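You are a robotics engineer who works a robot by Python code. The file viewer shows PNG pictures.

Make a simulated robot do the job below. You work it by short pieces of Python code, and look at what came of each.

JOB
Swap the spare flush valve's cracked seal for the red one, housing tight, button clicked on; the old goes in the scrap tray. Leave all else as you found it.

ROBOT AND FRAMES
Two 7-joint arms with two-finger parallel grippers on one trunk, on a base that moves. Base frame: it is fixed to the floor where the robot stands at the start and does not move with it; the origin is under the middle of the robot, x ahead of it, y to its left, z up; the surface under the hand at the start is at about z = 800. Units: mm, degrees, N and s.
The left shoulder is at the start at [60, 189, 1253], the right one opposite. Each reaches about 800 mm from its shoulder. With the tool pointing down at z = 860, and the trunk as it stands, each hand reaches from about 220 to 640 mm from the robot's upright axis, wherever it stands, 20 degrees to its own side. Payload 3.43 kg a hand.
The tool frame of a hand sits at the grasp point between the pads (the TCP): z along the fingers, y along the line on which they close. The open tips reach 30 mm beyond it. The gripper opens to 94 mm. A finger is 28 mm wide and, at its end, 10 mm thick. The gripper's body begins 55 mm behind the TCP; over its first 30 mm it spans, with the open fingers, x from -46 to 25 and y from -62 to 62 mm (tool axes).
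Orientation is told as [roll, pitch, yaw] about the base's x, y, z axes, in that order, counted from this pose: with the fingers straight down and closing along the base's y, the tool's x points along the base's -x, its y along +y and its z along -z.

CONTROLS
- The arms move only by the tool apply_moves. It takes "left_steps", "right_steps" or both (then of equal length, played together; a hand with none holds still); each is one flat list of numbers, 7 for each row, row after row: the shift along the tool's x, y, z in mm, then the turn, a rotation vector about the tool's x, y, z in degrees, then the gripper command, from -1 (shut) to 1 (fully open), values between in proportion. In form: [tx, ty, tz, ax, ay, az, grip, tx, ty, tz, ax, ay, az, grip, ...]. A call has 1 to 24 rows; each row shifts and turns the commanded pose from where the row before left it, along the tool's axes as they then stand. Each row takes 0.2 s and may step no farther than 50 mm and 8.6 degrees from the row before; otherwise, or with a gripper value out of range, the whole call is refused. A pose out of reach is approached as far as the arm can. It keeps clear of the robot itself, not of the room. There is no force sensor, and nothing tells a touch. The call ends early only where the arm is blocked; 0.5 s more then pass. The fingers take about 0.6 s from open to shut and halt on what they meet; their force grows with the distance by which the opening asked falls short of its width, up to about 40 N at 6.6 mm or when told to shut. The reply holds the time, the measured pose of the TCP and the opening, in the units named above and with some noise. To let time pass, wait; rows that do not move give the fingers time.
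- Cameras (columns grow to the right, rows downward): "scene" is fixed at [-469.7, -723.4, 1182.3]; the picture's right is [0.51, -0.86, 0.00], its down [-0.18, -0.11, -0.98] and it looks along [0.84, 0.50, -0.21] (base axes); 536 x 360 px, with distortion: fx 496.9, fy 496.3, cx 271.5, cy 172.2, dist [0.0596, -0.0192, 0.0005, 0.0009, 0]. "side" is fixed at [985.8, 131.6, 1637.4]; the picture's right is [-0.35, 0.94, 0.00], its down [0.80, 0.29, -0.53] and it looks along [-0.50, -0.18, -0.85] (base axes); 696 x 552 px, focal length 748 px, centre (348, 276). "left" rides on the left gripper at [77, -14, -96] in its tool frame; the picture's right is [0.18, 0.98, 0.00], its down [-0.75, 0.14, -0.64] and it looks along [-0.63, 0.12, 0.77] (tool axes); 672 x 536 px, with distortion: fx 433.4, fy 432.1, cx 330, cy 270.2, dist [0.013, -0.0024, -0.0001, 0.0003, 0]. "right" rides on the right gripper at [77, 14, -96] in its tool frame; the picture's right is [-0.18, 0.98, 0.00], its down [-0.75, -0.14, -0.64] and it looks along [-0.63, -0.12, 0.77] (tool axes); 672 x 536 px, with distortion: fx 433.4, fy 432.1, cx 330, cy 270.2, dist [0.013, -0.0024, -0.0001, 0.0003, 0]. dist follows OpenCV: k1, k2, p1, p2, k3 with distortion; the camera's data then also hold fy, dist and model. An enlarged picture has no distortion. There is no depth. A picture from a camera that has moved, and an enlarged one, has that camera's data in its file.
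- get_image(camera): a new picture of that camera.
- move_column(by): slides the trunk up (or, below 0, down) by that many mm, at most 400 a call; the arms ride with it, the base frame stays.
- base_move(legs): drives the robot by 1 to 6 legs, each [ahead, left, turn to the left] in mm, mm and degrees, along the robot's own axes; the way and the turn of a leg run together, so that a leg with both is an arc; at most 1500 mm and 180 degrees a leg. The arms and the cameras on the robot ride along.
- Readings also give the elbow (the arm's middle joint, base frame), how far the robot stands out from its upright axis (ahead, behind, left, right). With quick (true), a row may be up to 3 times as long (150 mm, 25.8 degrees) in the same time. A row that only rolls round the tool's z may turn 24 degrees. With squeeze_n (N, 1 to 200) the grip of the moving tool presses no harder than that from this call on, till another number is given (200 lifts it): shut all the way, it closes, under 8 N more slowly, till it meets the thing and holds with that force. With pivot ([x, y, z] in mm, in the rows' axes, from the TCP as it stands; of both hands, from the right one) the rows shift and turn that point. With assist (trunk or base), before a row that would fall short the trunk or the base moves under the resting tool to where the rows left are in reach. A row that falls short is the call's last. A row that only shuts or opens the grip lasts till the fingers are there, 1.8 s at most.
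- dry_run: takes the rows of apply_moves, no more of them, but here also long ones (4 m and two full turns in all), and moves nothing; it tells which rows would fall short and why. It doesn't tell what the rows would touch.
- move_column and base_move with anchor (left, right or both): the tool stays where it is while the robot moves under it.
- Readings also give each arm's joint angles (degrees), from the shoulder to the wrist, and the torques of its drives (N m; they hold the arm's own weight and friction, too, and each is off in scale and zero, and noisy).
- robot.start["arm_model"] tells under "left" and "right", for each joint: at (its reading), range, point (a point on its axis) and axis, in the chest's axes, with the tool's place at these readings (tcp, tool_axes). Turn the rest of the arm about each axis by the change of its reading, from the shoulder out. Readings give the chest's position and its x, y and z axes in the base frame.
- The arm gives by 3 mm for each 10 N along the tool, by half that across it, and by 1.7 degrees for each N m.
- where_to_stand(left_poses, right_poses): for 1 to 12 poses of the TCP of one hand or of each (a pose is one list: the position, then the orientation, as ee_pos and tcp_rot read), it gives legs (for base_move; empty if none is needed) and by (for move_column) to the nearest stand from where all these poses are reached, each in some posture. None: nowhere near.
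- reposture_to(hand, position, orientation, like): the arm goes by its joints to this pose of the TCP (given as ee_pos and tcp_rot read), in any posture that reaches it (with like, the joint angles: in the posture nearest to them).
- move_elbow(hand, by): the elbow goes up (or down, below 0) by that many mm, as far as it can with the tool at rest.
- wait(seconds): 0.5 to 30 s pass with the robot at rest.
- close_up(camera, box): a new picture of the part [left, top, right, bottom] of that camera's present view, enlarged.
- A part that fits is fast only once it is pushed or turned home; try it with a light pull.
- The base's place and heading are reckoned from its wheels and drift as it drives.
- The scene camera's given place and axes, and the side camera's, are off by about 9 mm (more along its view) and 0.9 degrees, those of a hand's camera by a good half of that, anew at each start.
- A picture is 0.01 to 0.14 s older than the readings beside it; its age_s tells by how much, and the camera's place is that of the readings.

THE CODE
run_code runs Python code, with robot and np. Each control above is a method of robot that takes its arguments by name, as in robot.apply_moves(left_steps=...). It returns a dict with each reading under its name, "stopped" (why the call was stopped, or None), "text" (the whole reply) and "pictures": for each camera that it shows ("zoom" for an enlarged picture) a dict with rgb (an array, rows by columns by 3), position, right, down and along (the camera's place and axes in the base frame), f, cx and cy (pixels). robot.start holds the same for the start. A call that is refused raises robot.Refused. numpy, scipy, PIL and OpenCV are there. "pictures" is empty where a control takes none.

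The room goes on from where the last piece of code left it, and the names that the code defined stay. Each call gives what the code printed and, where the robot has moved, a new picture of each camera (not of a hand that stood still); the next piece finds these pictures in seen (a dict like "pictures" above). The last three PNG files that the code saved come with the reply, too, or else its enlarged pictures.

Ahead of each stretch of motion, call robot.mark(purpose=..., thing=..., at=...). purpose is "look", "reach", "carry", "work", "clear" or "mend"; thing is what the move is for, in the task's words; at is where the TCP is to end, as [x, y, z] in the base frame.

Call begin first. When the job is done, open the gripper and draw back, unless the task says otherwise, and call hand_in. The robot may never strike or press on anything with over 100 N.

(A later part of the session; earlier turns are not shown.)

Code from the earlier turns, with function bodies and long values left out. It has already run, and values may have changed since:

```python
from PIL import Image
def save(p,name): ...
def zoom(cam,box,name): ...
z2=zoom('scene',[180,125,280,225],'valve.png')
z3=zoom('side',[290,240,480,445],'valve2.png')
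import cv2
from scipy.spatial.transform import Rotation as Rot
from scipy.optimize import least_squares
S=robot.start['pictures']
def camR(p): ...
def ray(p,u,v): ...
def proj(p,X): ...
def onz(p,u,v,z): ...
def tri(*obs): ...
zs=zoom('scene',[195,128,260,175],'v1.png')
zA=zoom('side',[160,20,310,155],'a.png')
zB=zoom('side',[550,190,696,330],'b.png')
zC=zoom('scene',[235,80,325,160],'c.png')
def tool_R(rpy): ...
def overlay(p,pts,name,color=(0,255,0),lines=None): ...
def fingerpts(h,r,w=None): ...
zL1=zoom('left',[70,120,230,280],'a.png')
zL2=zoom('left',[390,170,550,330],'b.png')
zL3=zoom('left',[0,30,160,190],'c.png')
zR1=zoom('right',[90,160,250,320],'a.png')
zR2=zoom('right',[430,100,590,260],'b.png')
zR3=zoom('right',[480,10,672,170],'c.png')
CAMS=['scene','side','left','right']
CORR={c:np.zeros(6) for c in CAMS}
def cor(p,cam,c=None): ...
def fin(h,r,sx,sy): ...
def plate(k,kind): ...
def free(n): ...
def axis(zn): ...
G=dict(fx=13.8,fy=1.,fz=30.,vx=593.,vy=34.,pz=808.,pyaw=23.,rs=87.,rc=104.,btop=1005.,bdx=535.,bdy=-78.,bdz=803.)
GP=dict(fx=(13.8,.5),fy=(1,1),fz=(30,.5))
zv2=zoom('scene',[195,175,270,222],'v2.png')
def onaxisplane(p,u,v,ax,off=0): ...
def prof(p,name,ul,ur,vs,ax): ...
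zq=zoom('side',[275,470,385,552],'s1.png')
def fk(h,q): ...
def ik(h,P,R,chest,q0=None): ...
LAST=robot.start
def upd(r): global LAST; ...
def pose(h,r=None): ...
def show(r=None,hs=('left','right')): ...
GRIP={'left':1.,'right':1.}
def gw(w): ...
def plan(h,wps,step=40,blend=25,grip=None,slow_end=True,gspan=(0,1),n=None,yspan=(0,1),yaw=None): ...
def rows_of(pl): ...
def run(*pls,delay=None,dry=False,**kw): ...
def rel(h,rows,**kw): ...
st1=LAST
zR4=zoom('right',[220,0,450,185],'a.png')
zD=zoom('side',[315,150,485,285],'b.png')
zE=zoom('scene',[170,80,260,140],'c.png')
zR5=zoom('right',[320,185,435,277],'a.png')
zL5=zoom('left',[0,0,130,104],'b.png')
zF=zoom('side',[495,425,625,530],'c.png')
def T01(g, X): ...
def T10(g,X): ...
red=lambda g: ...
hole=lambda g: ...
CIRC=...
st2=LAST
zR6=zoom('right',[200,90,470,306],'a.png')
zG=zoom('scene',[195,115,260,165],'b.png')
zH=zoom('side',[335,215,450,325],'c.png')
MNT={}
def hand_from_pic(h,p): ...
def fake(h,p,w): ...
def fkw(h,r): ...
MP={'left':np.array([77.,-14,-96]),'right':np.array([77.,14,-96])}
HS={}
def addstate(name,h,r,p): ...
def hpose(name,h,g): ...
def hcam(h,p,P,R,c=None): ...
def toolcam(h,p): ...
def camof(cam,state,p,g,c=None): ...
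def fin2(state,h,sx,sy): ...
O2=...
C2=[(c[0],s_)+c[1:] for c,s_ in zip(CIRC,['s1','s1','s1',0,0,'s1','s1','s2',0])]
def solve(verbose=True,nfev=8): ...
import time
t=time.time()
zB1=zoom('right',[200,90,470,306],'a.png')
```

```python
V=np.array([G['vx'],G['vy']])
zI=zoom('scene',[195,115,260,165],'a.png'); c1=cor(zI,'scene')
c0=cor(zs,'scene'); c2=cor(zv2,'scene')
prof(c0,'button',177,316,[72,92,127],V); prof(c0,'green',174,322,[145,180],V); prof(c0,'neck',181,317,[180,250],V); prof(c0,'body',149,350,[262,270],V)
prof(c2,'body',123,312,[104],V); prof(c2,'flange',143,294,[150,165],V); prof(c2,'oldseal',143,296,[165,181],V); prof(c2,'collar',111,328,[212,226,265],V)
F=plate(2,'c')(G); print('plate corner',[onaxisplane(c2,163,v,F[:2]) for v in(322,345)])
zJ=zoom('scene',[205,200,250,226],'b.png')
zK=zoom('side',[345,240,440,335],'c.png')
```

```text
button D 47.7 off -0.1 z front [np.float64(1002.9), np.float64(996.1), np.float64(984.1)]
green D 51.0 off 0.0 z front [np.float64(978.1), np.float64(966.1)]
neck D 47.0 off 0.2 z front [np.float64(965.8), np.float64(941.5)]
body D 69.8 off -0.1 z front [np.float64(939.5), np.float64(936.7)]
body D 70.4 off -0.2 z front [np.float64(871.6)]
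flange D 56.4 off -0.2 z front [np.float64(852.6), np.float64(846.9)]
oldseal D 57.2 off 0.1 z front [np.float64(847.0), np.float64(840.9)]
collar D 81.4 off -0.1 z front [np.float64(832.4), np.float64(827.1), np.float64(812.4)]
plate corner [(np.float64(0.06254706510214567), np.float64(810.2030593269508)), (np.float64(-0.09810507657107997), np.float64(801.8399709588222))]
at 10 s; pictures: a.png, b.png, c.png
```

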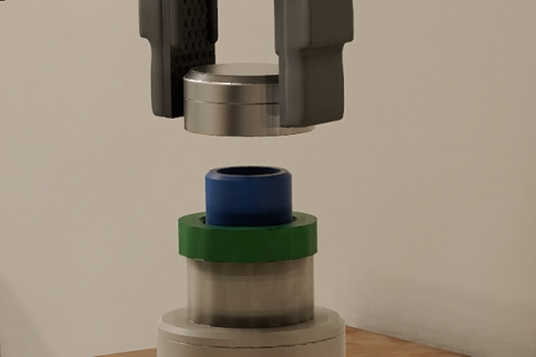

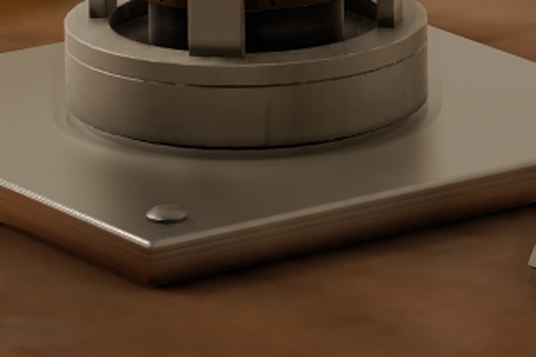

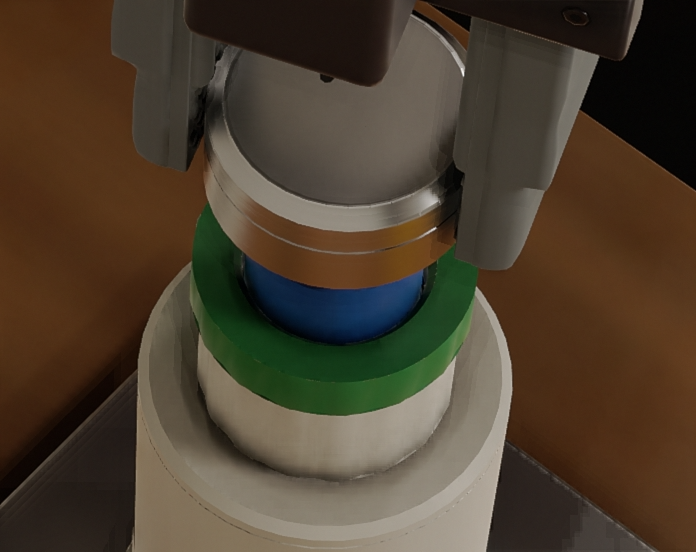

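```python
prof(c1,'stem',205,292,[178,226],V); prof(c1,'button',183,315,[137],V); prof(c1,'green',178,317,[228,262],V)
A_=np.array([448.,-120.])
pr=plan('right',[[570,12,1056],[A_[0],A_[1],1010],[A_[0],A_[1],834]],step=42,blend=[20,60])
pl=plan('left',[[594.2,34.7,1045]],step=40,grip=gw(70))
run(pr,pl,delay={'left':3},dry=True)
```

```text
stem D 31.8 off 0.0 z front [np.float64(995.4), np.float64(977.8)]
button D 48.2 off 0.5 z front [np.float64(1011.4)]
green D 51.0 off -0.6 z front [np.float64(978.6), np.float64(966.1)]
12 left hand would fall short: row 12 (row 12: the arm would meet the other arm; short by 4.0 mm and 0.0 degrees; no clear posture reaches the last pose from here; it does with the base -71.0 mm ahead and -71.0 to the left; it does with the tool turned by [-30.0, 0.0, 0.0] degrees about the base axes; with assist the robot looks for a place from which the rows are in reach)
right hand would fall short: row 3, 4, 5, 6, 7 (row 3: the arm would meet the robot's body; short by 21.0 mm and 0.0 degrees; another posture of the arm reaches the last pose; with assist the robot looks for a place from which the rows are in reach)
at 10 s; pictures: scene, side
```

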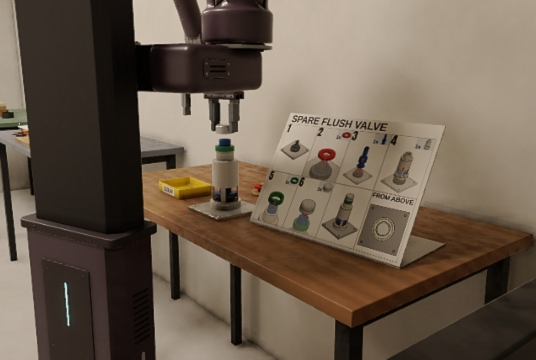

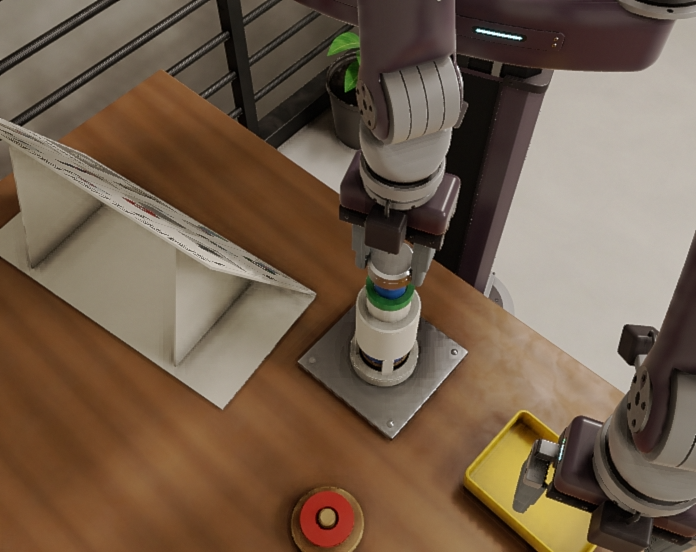

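```python
for A_,mid in (((465,-175),[[575,0,1054],[530,-130,990],[470,-172,880]]),((480,-90),[[575,5,1054],[520,-75,990],[482,-90,880]])):
    pr=plan('right',mid+[[A_[0],A_[1],834]],step=40,blend=[15,50,30])
    run(pr,dry=True)
```

```text
11 every row is in reach
9 every row is in reach
at 10 s; pictures: scene, side
```

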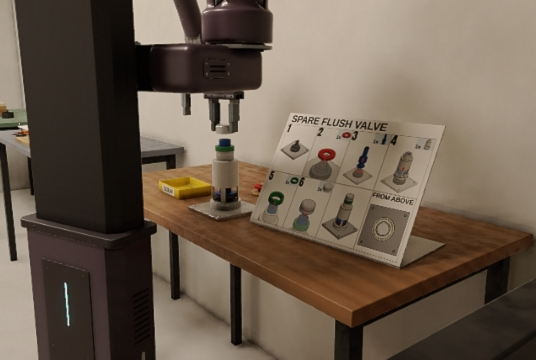

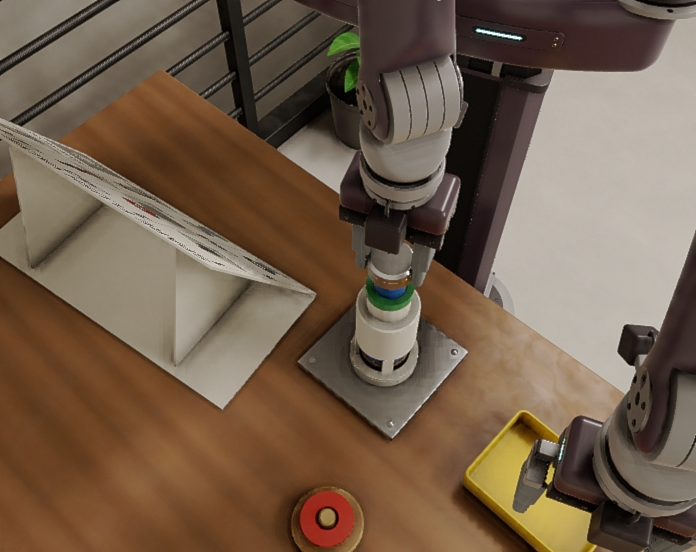

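```python
A1=np.array([462.,-182.])
robot.mark(purpose='carry',thing='button',at=[A1[0],A1[1],834])
run(plan('right',[[575,0,1054],[530,-135,990],[464,-181,880],[A1[0],A1[1],834]],step=38,blend=[15,50,30])); show(hs=['right'])
z=zoom('scene',[225,190,315,260],'a.png')
z=zoom('right',[200,90,470,306],'b.png')
```

```text
right [461.3, -181.5, 835.7] [0.0, 0.2, -0.3] w 46.6 q [-3.5, 61.3, 60.3, 92.1, 0.0, -33.5, 3.5] tq [-0.9, -8.13, -2.39, 3.04, -0.19, -0.01, 0.14]
at 13 s; pictures: scene, right, side, a.png, b.png
```

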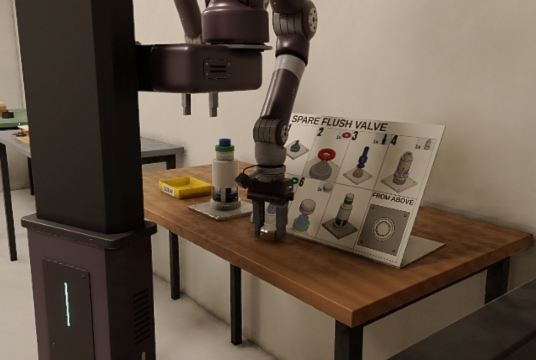

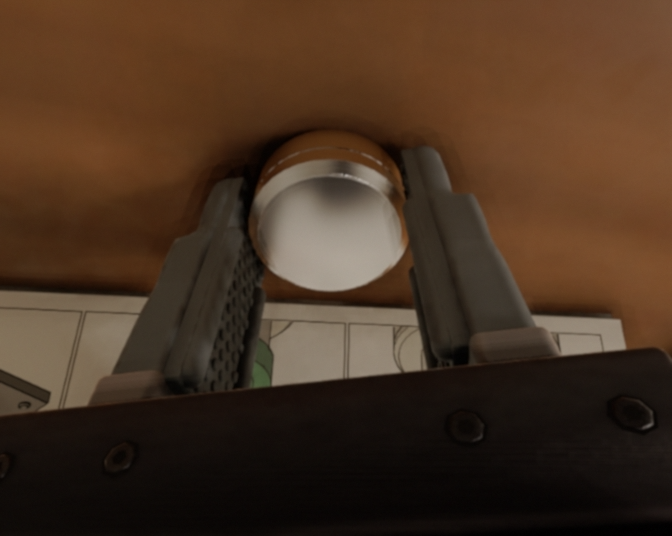

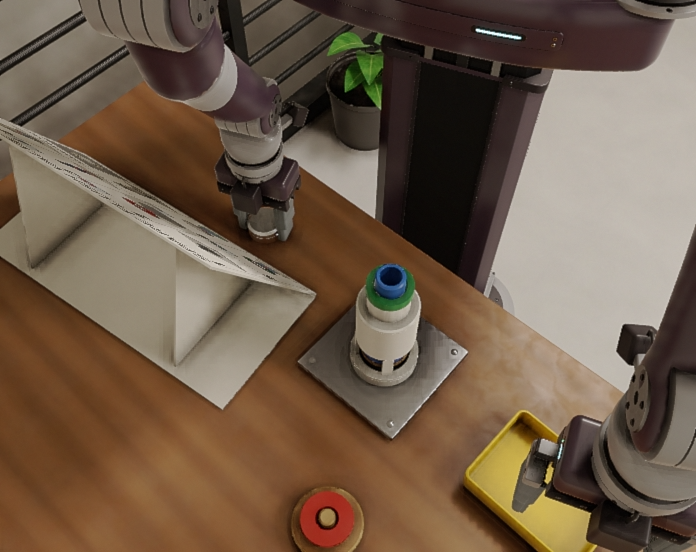

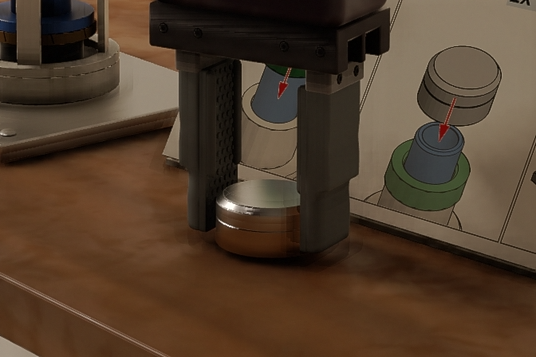

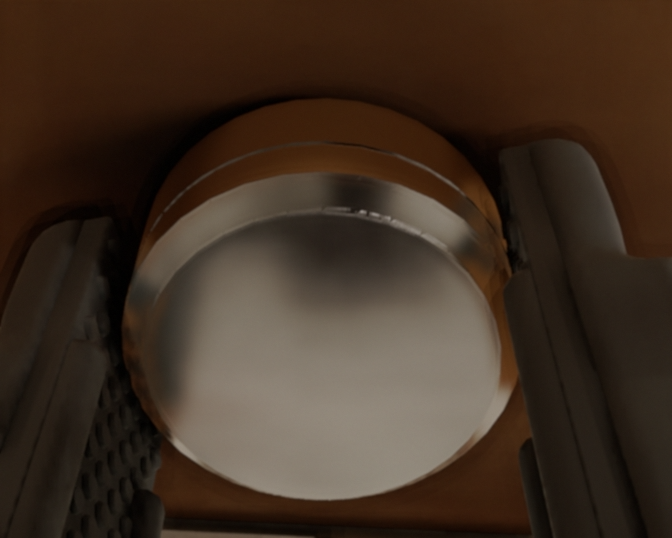

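```python
rel('right',[[0,0,1.8,0,0,0,-1]]); show(hs=['right'])
robot.mark(purpose='clear',thing='button',at=[A1[0],A1[1],834])
rel('right',[[0,0,0,0,0,0,gw(68)]]); show(hs=['right']); stA1=LAST
zA1=zoom('right',[200,90,470,306],'a.png')
robot.mark(purpose='reach',thing='green ring',at=[594.2,34.7,997.5])
run(plan('right',[[464,-181,885],[530,-135,995],[580,15,1060],[594.2,34.7,1040],[594.2,34.7,997]],step=40,blend=[25,50,30,15],grip=gw(68))); show(hs=['right'])
st3=LAST
zR7=zoom('right',[200,90,470,306],'b.png')
zG2=zoom('scene',[195,115,260,165],'c.png')
```

```text
right [462.7, -180.7, 832.5] [0.0, 0.3, -0.3] w 46.6 q [-3.6, 61.7, 60.1, 91.7, 0.0, -33.3, 3.5] tq [-1.35, -8.66, -2.3, 2.81, -0.03, -0.07, 0.1]
right [462.8, -181.0, 832.0] [0.0, 0.3, -0.3] w 67.3 q [-3.5, 61.8, 60.1, 91.6, 0.0, -33.3, 3.4] tq [-1.08, -7.96, -2.5, 2.73, -0.13, 0.02, 0.12]
right [592.2, 34.8, 999.9] [0.1, 0.0, 0.2] w 67.3 q [-40.3, 39.9, 30.2, 99.7, 1.0, 10.0, 38.9] tq [-0.74, -11.99, -7.82, -1.1, -0.06, -0.13, 0.09]
at 17 s; pictures: scene, right, side, a.png, b.png, c.png
```

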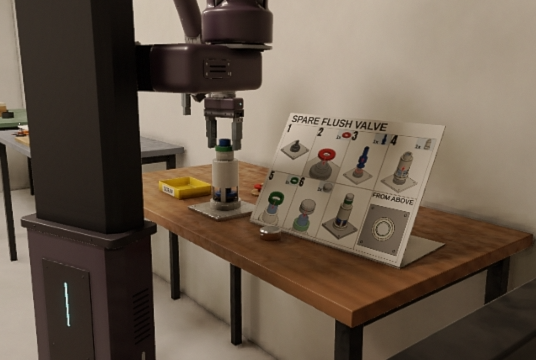

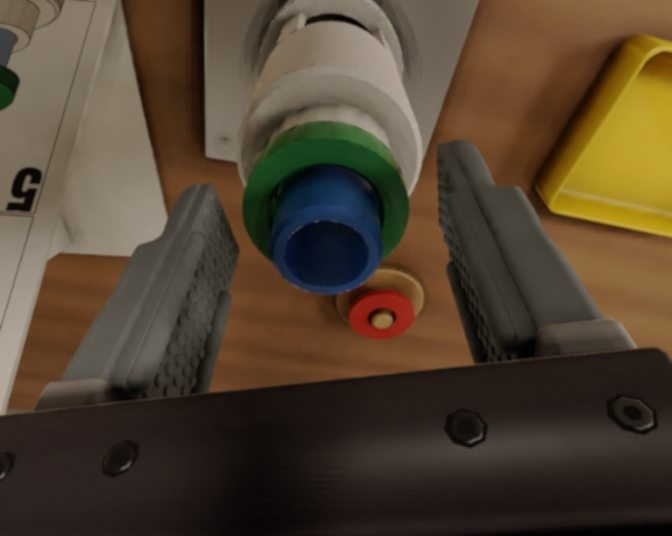

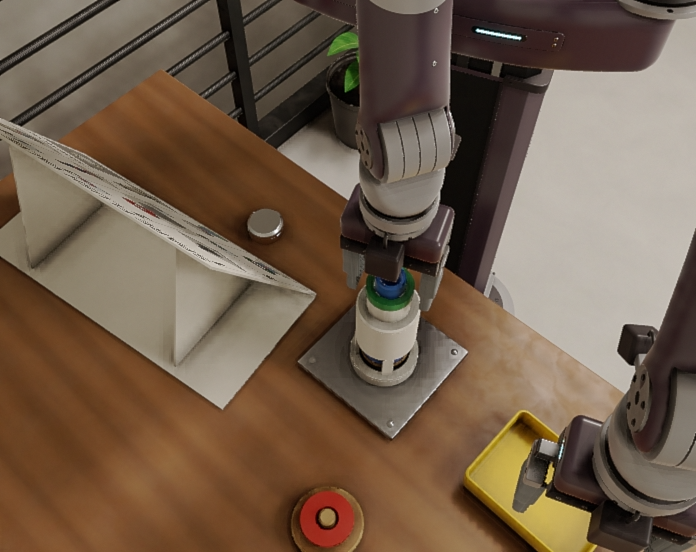

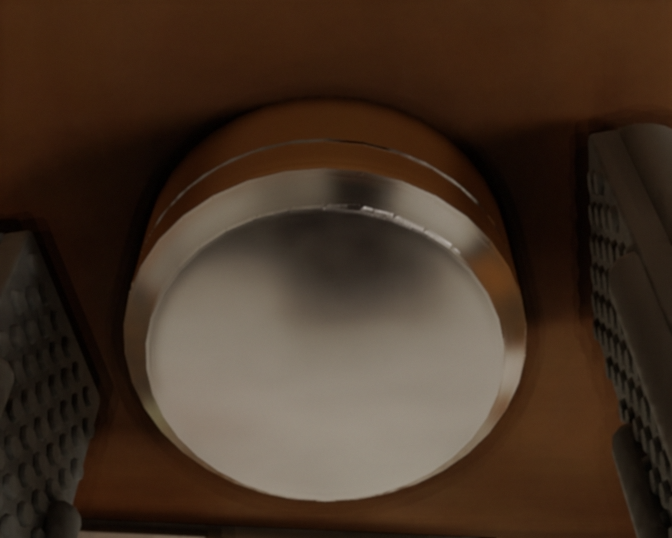

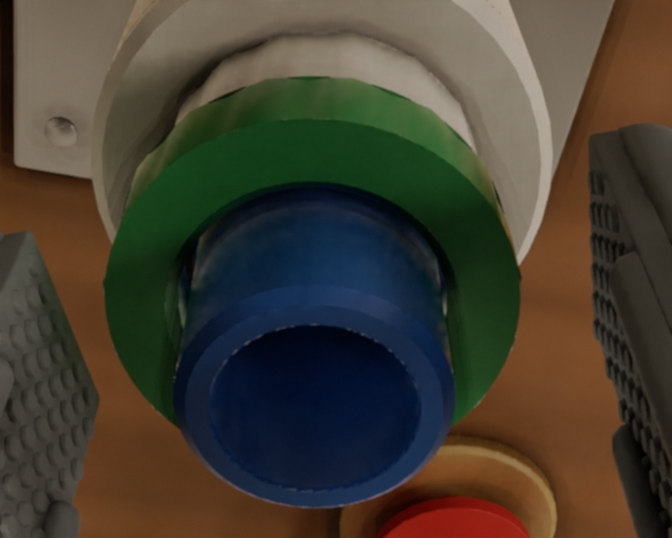

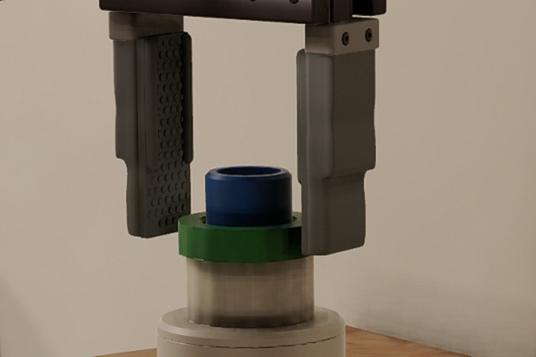

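```python
def fitcirc(h,p,uv,r=None,z=None,z0=20):
    q=toolcam(h,p)
    def res(x):
        zz=x[2] if z is None else z; rr=x[3] if r is None else r
        return [np.hypot(*(onz(q,u,v,zz)[:2]-x[:2]))-rr for u,v in uv]+[1e-4*(x[2]-z0),1e-4*(x[3]-20)]
    o=least_squares(res,[0,0,z0 if z is None else z,r or 20])
    out=np.array([o.x[0],o.x[1],o.x[2] if z is None else z,o.x[3] if r is None else r])
    print('tool xyz,r',out,'res',np.round(o.fun[:-2],2)); return out
def drawcirc(h,p,circs,name):
    q=toolcam(h,p); im=p['rgb'].copy(); t=np.linspace(0,2*np.pi,49)
    for x,y,z,r in circs:
        for u,v in proj(q,np.c_[x+r*np.cos(t),y+r*np.sin(t),z+0*t]):
            if abs(u)<5000 and abs(v)<5000: cv2.circle(im,(int(round(u)),int(round(v))),1,(255,255,0),-1)
    Image.fromarray(im).save(name)
bt=fitcirc('right',zB1,[(146,360),(500,352),(325,214),(327,498)],r=20.7)
bt=fitcirc('right',zA1,[(148,360),(503,352),(327,210),(329,500)],r=20.7)
a=fitcirc('right',zR7,[(106,290),(520,290),(312,119),(140,380),(495,380),(170,172),(455,172)],r=25.5)
b=fitcirc('right',zR7,[(212,410),(418,405),(315,325),(315,490)],z=a[2]-19)
drawcirc('right',zR7,[a,b,[a[0],a[1],a[2]+12,25.5]],'a.png')
print(fake('right',zR7,1))
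```

```text
tool xyz,r [-1.67  0.01 12.32 20.7 ] res [ 0.09  0.09 -0.1  -0.08]
tool xyz,r [-0.86  0.46 11.18 20.7 ] res [-0.09 -0.09  0.1   0.08]
tool xyz,r [-0.79 -0.99 23.   25.5 ] res [ 0.4   0.04  0.21 -0.32  0.12 -0.19 -0.26]
tool xyz,r [-1.18 -0.72  4.   11.67] res [-0.14 -0.14  0.15  0.13]
{'right_ee_pos': array([591.48,  34.33, 999.73]), 'right_tcp_rot': array([0.31, 0.04, 0.19]), 'right_grip_width': 1}
at 17 s; pictures: a.png
```

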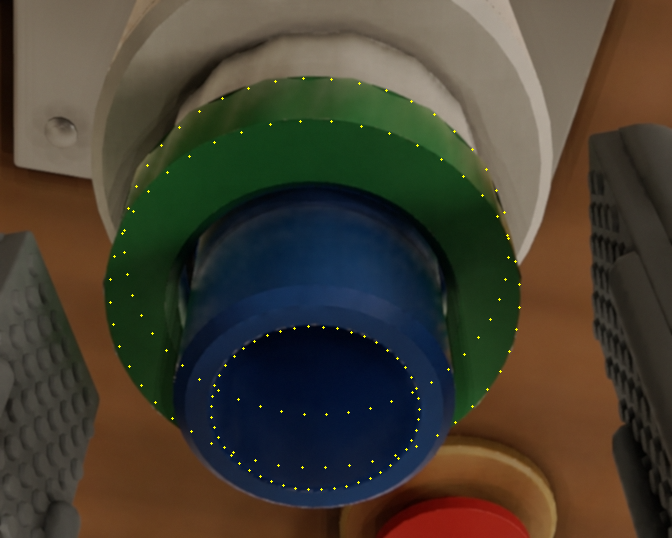

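```python
rel('right',[[-1.0,-0.9,2.0,0,0,0,gw(60)],[0,0,0,0,0,0,-1]]); show(hs=['right']); stG=LAST
zG3=zoom('right',[200,90,470,306],'a.png')
A2=np.array([480.,-92.])
robot.mark(purpose='carry',thing='green ring',at=[A2[0],A2[1],833])
P,_=pose('right')
run(plan('right',[[P[0],P[1],P[2]+42]],step=14)); show(hs=['right'])
z=zoom('scene',[195,115,260,165],'b.png'); zG4=zoom('right',[200,90,470,306],'c.png')
```

```text
right [591.5, 34.3, 996.8] [0.1, 0.0, 0.3] w 50.2 q [-40.2, 40.1, 30.3, 99.6, 0.8, 9.7, 39.0] tq [-0.99, -11.37, -8.18, -1.7, -0.11, 0.03, 0.09]
right [591.9, 35.5, 1040.2] [0.1, -0.1, 0.3] w 50.2 q [-40.3, 33.3, 28.5, 103.6, 0.5, 14.3, 39.3] tq [-1.01, -10.72, -8.44, -2.41, -0.11, 0.09, 0.09]
at 20 s; pictures: scene, right, side, a.png, b.png, c.png
```

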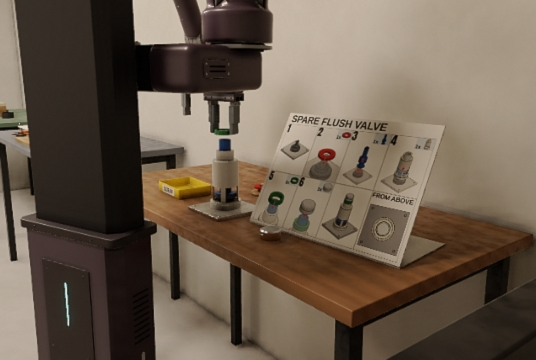

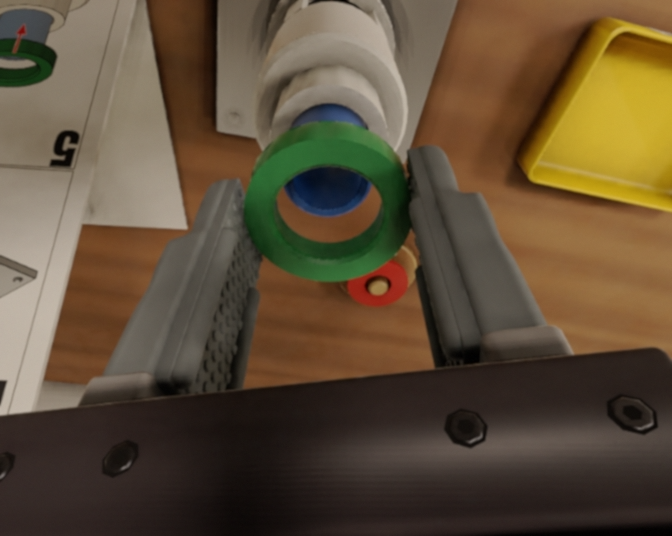

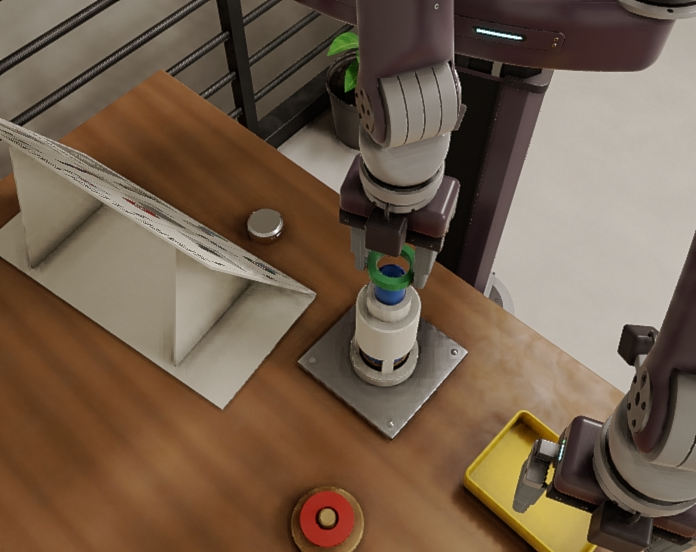

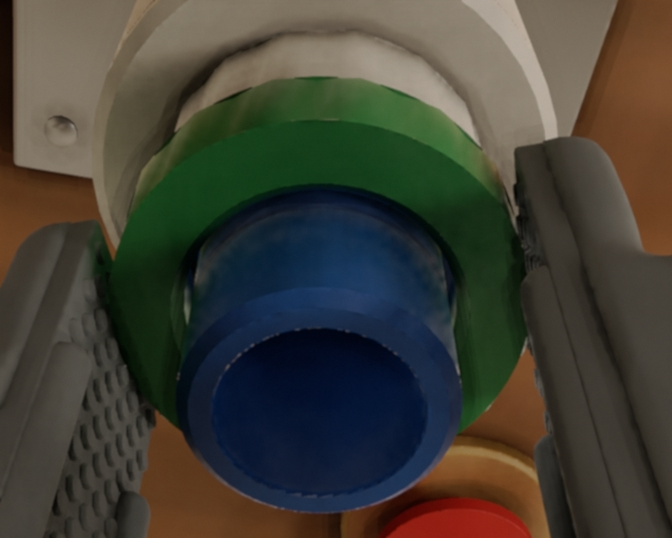

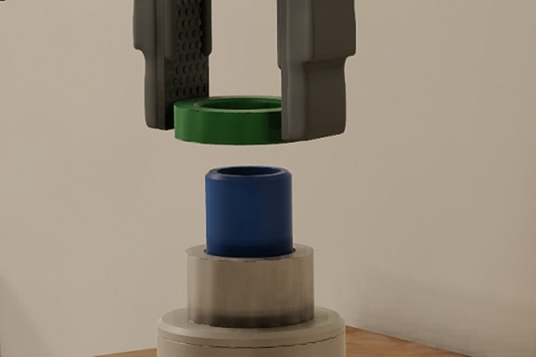

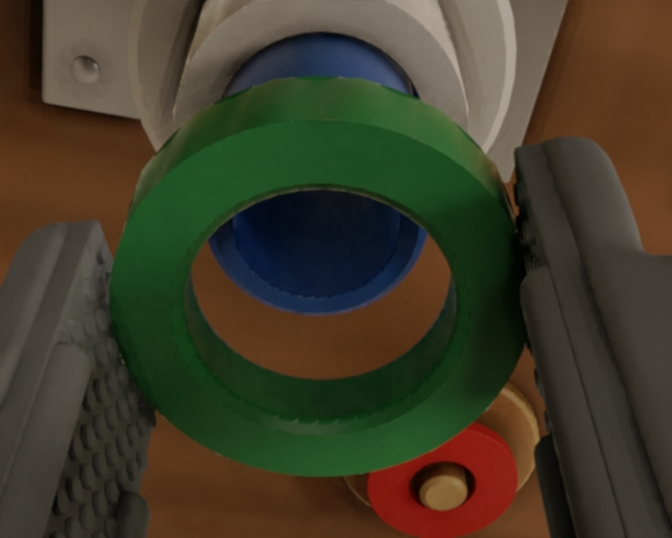

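```python
run(plan('right',[[570,5,1044],[520,-72,985],[482,-91,880],[A2[0],A2[1],831.5]],step=36,blend=[15,50,30])); show(hs=['right'])
zq1=zoom('right',[200,90,470,306],'a.png')
z=zoom('scene',[215,190,290,245],'b.png')
```

```text
right [478.6, -94.1, 831.0] [-0.1, -0.1, -0.3] w 49.7 q [-32.3, 60.0, 57.0, 88.3, 0.4, -25.4, 31.9] tq [-0.57, -9.36, -3.13, 1.84, -0.27, -0.09, 0.16]
at 22 s; pictures: scene, right, side, a.png, b.png
```

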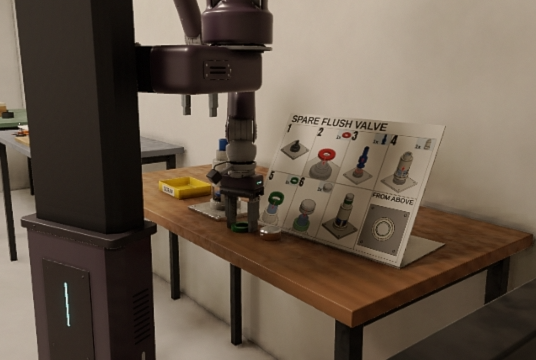

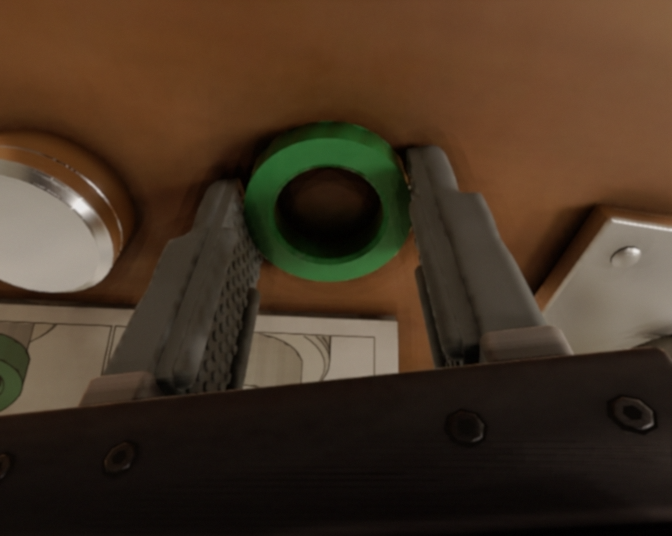

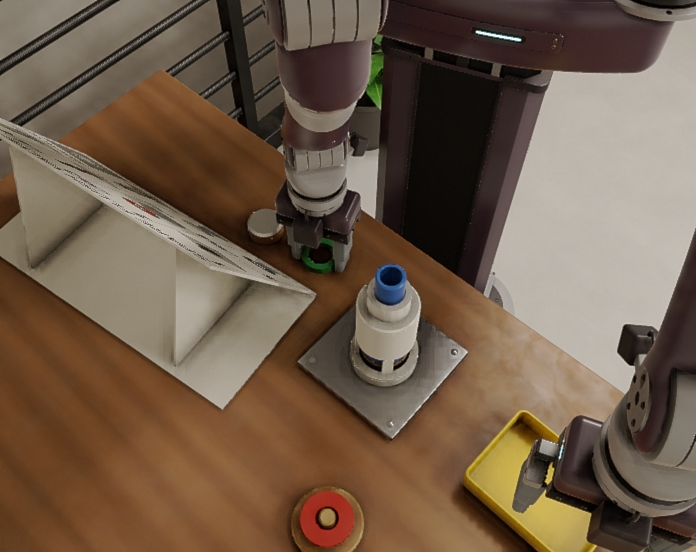

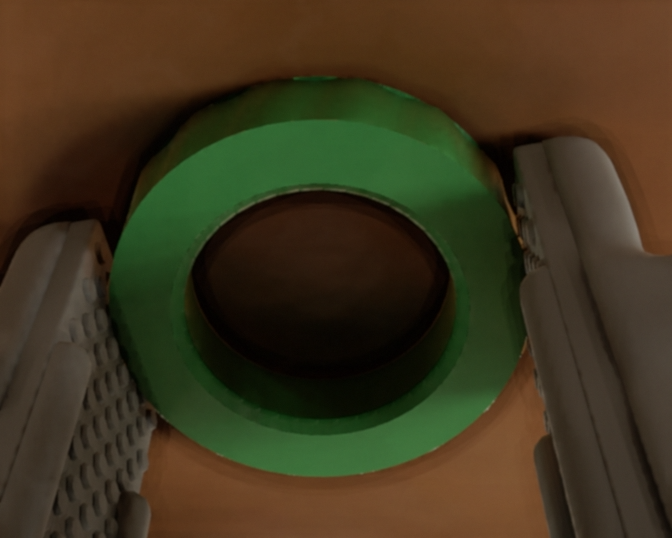

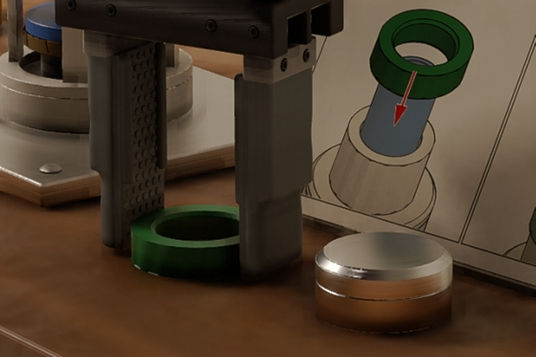

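```python
robot.mark(purpose='clear',thing='green ring',at=[479,-94,832])
rel('right',[[0,0,0,0,0,0,gw(68)]]); show(hs=['right']); stA2=LAST
zA2=zoom('right',[200,90,470,306],'a.png')
robot.mark(purpose='reach',thing='housing',at=[594.2,34.7,949])
pr=plan('right',[[481,-93,885],[525,-62,1005],[572,10,1062],[594.8,34.7,1045],[594.8,34.7,949]],step=30,blend=[25,50,30,15],grip=gw(90),gspan=(.15,.6),yaw=-110,yspan=(.08,.92))
print(len(pr['poses']))
run(pr,dry=True)
```

```text
right [478.6, -94.0, 831.5] [-0.1, -0.1, -0.3] w 68.0 q [-32.3, 59.9, 56.9, 88.4, 0.4, -25.3, 32.0] tq [-1.05, -8.99, -3.61, 1.89, -0.16, 0.05, 0.16]
19
19 every row is in reach
at 23 s; pictures: scene, right, side, a.png
```

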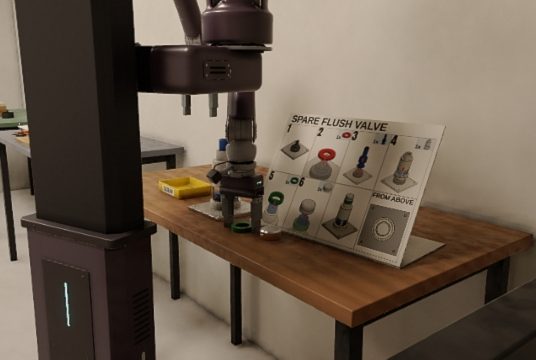

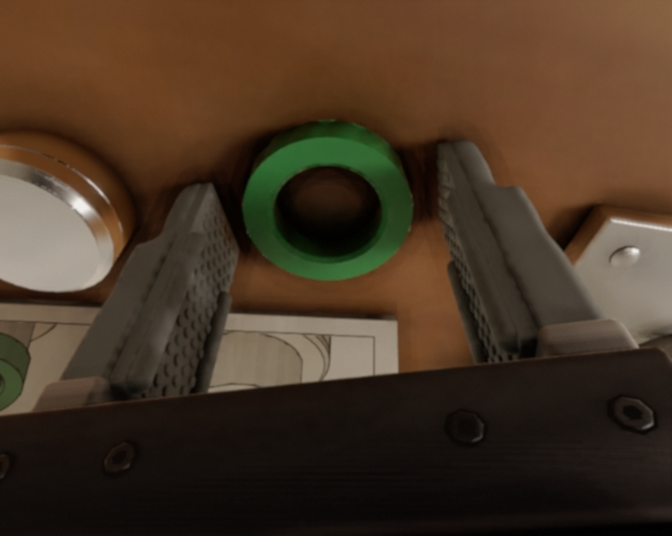

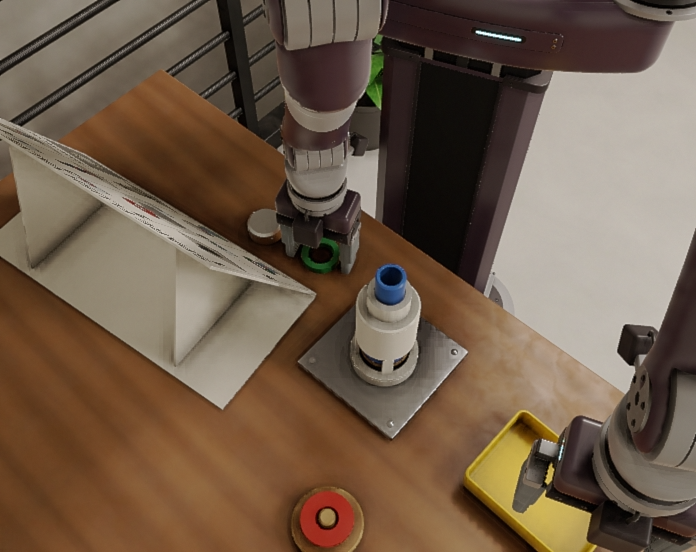

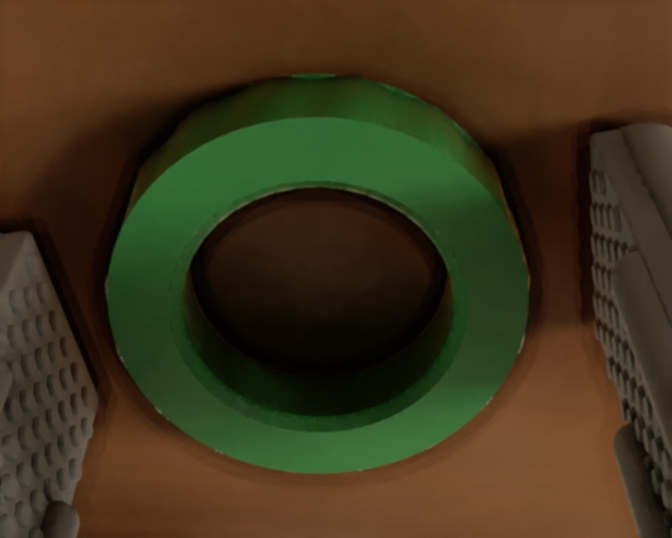

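```python
def clearance(pl,cyls):
    P,R=pose(pl['h']); ps=[(P,R,GRIP[pl['h']])]+pl['poses']; out=[]
    for (p0,R0,g0),(p1,R1,g1) in zip(ps,ps[1:]):
        m=1e9
        for t in(.33,.66,1):
            p=p0+(p1-p0)*t; w=((g0+(g1-g0)*t)+1)*47
            pts=[[x,s*(w/2+d),z] for x in(-14,0,14) for s in(-1,1) for d,z in((0,30),(10,30),(17,8),(0,0),(17,-20),(20,-55),(0,-30))]
            pts+=[[x,y,-55] for x in(-46,-20,0,25) for y in(-62,-30,0,30,62)]+[[x,MP[pl['h']][1]+y,-70] for x in(55,105) for y in(-25,25)]
            X=p+np.array(pts)@R1.T
            for cx,cy,r,zt in cyls:
                dr=np.hypot(X[:,0]-cx,X[:,1]-cy)-r; dz=X[:,2]-zt
                m=min(m,np.where((dr>0)&(dz>0),np.hypot(dr,dz),np.maximum(dr,dz)).min())
        out.append(round(float(m)))
    return out
cl=clearance(pr,[(594.2,34.7,16,997),(594.2,34.7,24,966),(594.2,34.7,35,940),(462,-181,24,823)]); print(cl)
if min(cl)>=5:
    run(pr); show(hs=['right']); st4=LAST
    zR8=zoom('right',[150,60,520,356],'a.png')
    zG5=zoom('scene',[185,115,270,180],'b.png')
    zH5=zoom('side',[320,230,460,400],'c.png')
```

```text
[13, 20, 32, 52, 60, 50, 47, 40, 28, 17, 12, 17, 26, 31, 28, 22, 15, 9, 7]
right [595.4, 36.4, 947.7] [0.0, -0.1, -109.8] w 89.9 q [-40.1, 48.2, 32.7, 91.7, 0.0, 7.3, 149.8] tq [-1.19, -12.2, -8.09, -1.48, -0.14, -0.04, 0.19]
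at 27 s; pictures: scene, right, side, a.png, b.png, c.png
```

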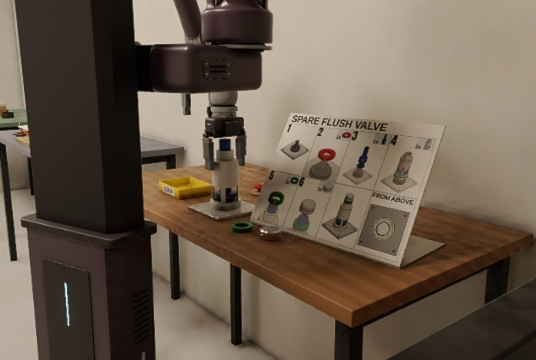

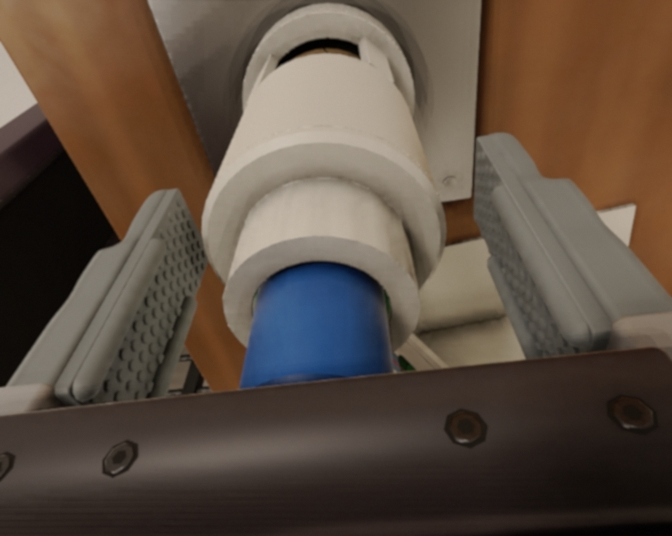

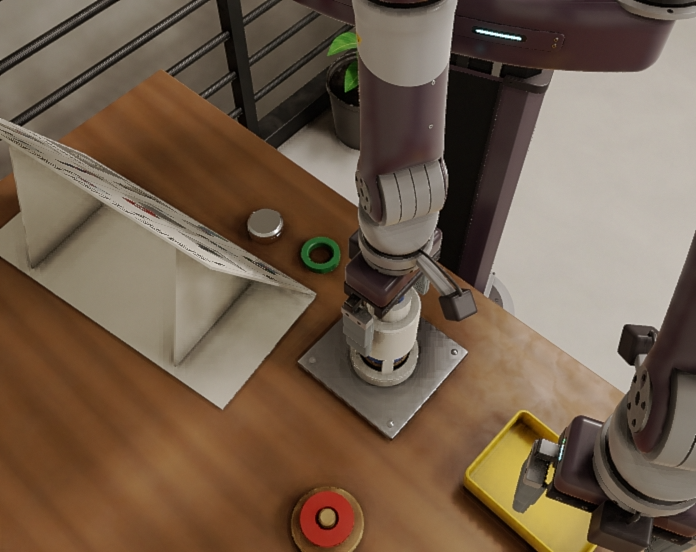

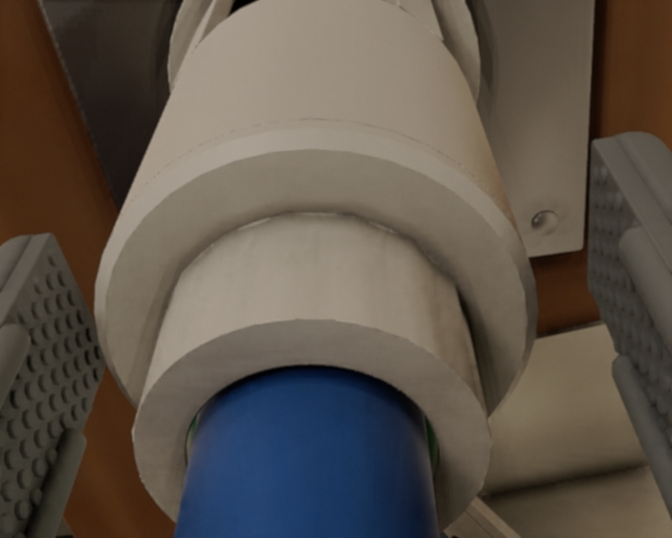

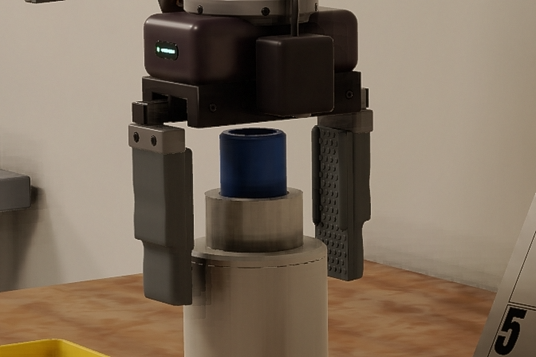

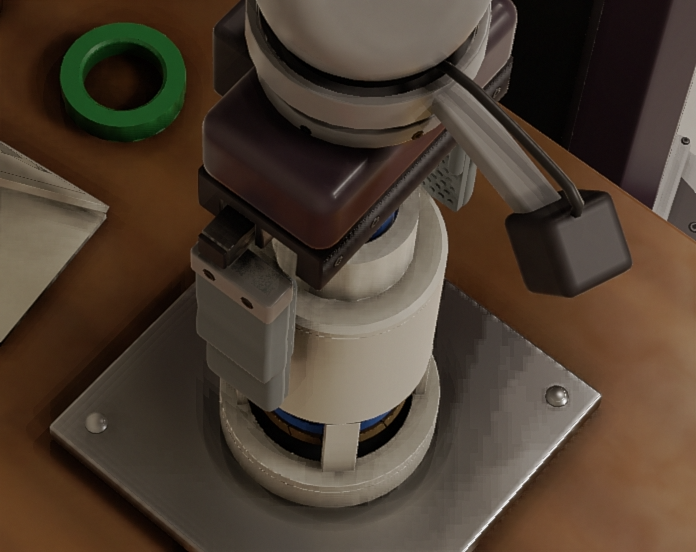

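```python
print(addstate('s4','right',st4,zR8))
uvn=[(133,440),(491,440),(315,319),(157,372),(472,380),(160,504),(475,498)]
a=fitcirc('right',zR8,uvn,z=-18.3); a2=fitcirc('right',zR8,uvn,r=23.5,z0=-18)
uvb=[(106,315),(528,315),(315,149),(160,205),(470,205)]
b=fitcirc('right',zR8,uvb,z=8.)
drawcirc('right',zR8,[a,b,[a[0],a[1],6.2,23.5],[b[0],b[1],11,35]],'a.png')
P,R,_=HS['s4','right']; print(P+R@a[:3],P+R@b[:3])
```

```text
[594.98  36.5  947.72]
tool xyz,r [ -0.73  -1.35 -18.3   23.4 ] res [ 0.02 -0.17 -0.48  0.36  0.4  -0.15  0.03]
tool xyz,r [ -1.04  -1.42 -18.01  23.5 ] res [ 0.02 -0.18 -0.48  0.36  0.4  -0.15  0.02]
tool xyz,r [-2.57 -1.63  8.   32.94] res [ 0.03  0.03  0.13 -0.09 -0.09]
[593.47  36.31 966.02] [592.58  34.63 939.72]
at 27 s; pictures: a.png
```

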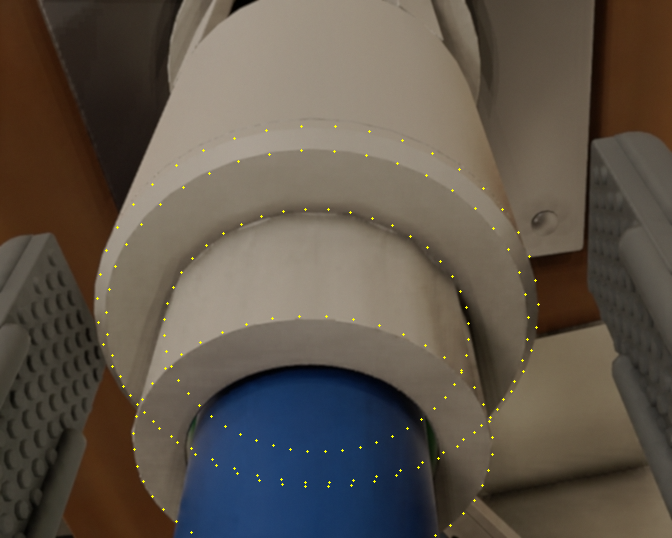

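```python
rel('right',[[-2.2,-1.5,0,0,0,0,gw(80)],[0,0,0,0,0,0,-1]]); show(hs=['right']); stH=LAST
zH0=zoom('right',[150,0,520,296],'a.png'); zS0=zoom('scene',[195,175,270,222],'b.png')
robot.mark(purpose='work',thing='housing',at=[593,34.6,949])
rel('right',[[0,0,-0.05,0,0,-a_,-1] for a_ in (3,5,8,8,8,8,8,8)]); show(hs=['right'])
zH1=zoom('right',[150,0,520,296],'c.png'); zS1=zoom('scene',[195,175,270,222],'d.png')
Image.fromarray(np.vstack([zS0['rgb'],zS1['rgb']])).save('e.png'); Image.fromarray(np.hstack([zH0['rgb'],zH1['rgb']])).save('f.png')
```

```text
right [593.6, 36.3, 948.5] [-0.1, -0.2, -109.8] w 69.0 q [-40.2, 48.1, 32.8, 92.0, 0.0, 7.2, 149.7] tq [0.35, -12.53, -8.4, -1.98, -0.45, -0.19, 0.24]
right [591.8, 34.8, 947.9] [-0.1, 0.2, -53.8] w 68.9 q [-40.0, 47.8, 33.0, 92.2, 1.5, 6.8, 92.1] tq [1.3, -13.13, -8.35, -1.92, -0.56, -0.28, 0.23]
at 30 s; pictures: scene, right, side, d.png, e.png, f.png
```

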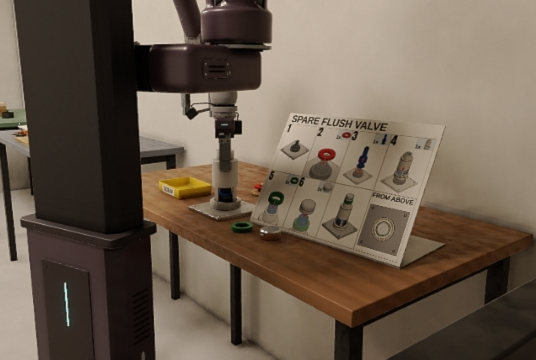

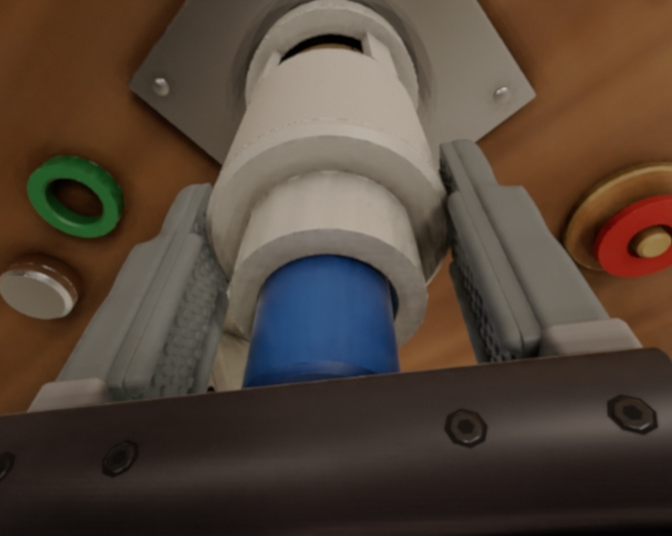

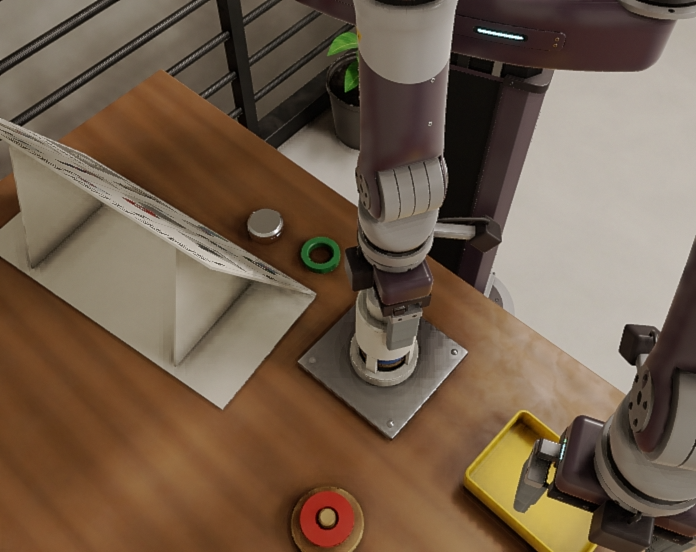

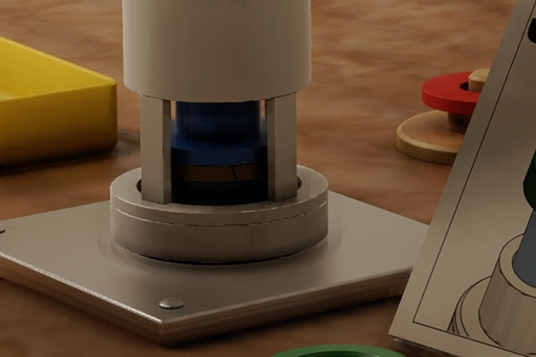

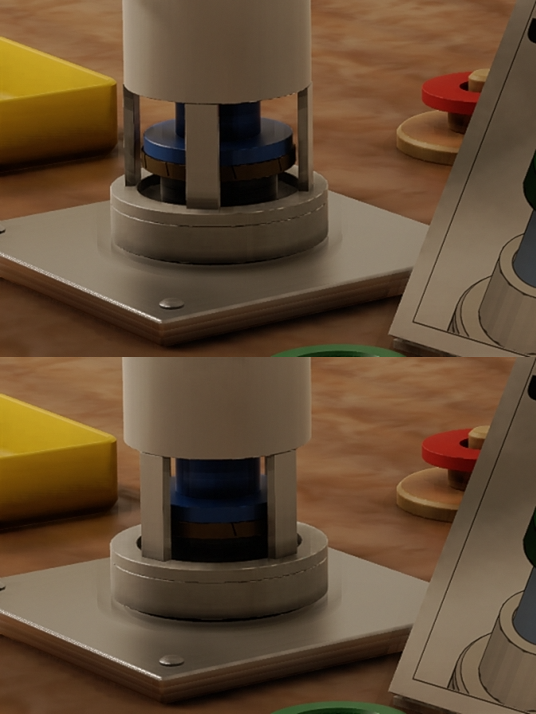

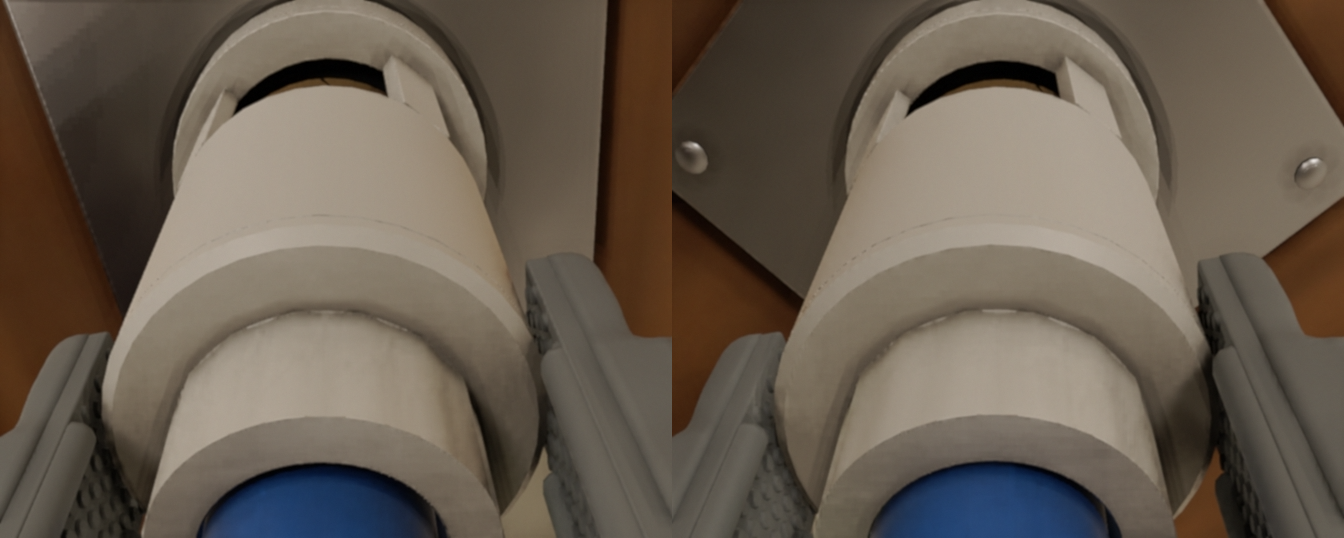

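```python
def vshift(a,b,box):
    x0,y0,x1,y1=box; A=cv2.cvtColor(a['rgb'],cv2.COLOR_RGB2GRAY).astype(float)[y0:y1,x0:x1].mean(1); B=cv2.cvtColor(b['rgb'],cv2.COLOR_RGB2GRAY).astype(float)[y0:y1,x0:x1].mean(1)
    def edge(v):
        d=-np.diff(v); i=int(np.argmax(d)); w=np.clip(d[max(i-2,0):i+3],0,None); return y0+max(i-2,0)+(w*np.arange(len(w))).sum()/w.sum()
    return round((edge(A)-edge(B))*0.372,2)
print('rise at 56',vshift(zS0,zS1,(228,70,250,125)))
rel('right',[[0,0,-0.15,0,0,-8.5,-1]]*16); show(hs=['right'])
zS2=zoom('scene',[195,175,270,222],'d.png'); print('rise',vshift(zS0,zS2,(228,70,250,125)))
```

```text
rise at 56 0.44
right [593.7, 33.6, 949.8] [0.2, 0.1, 82.4] w 69.0 q [-40.1, 46.8, 34.5, 91.3, -0.2, 7.4, -42.3] tq [-0.53, -12.86, -9.31, -3.1, -0.23, -0.67, 0.19]
rise 1.8
at 34 s; pictures: scene, right, side, d.png
```

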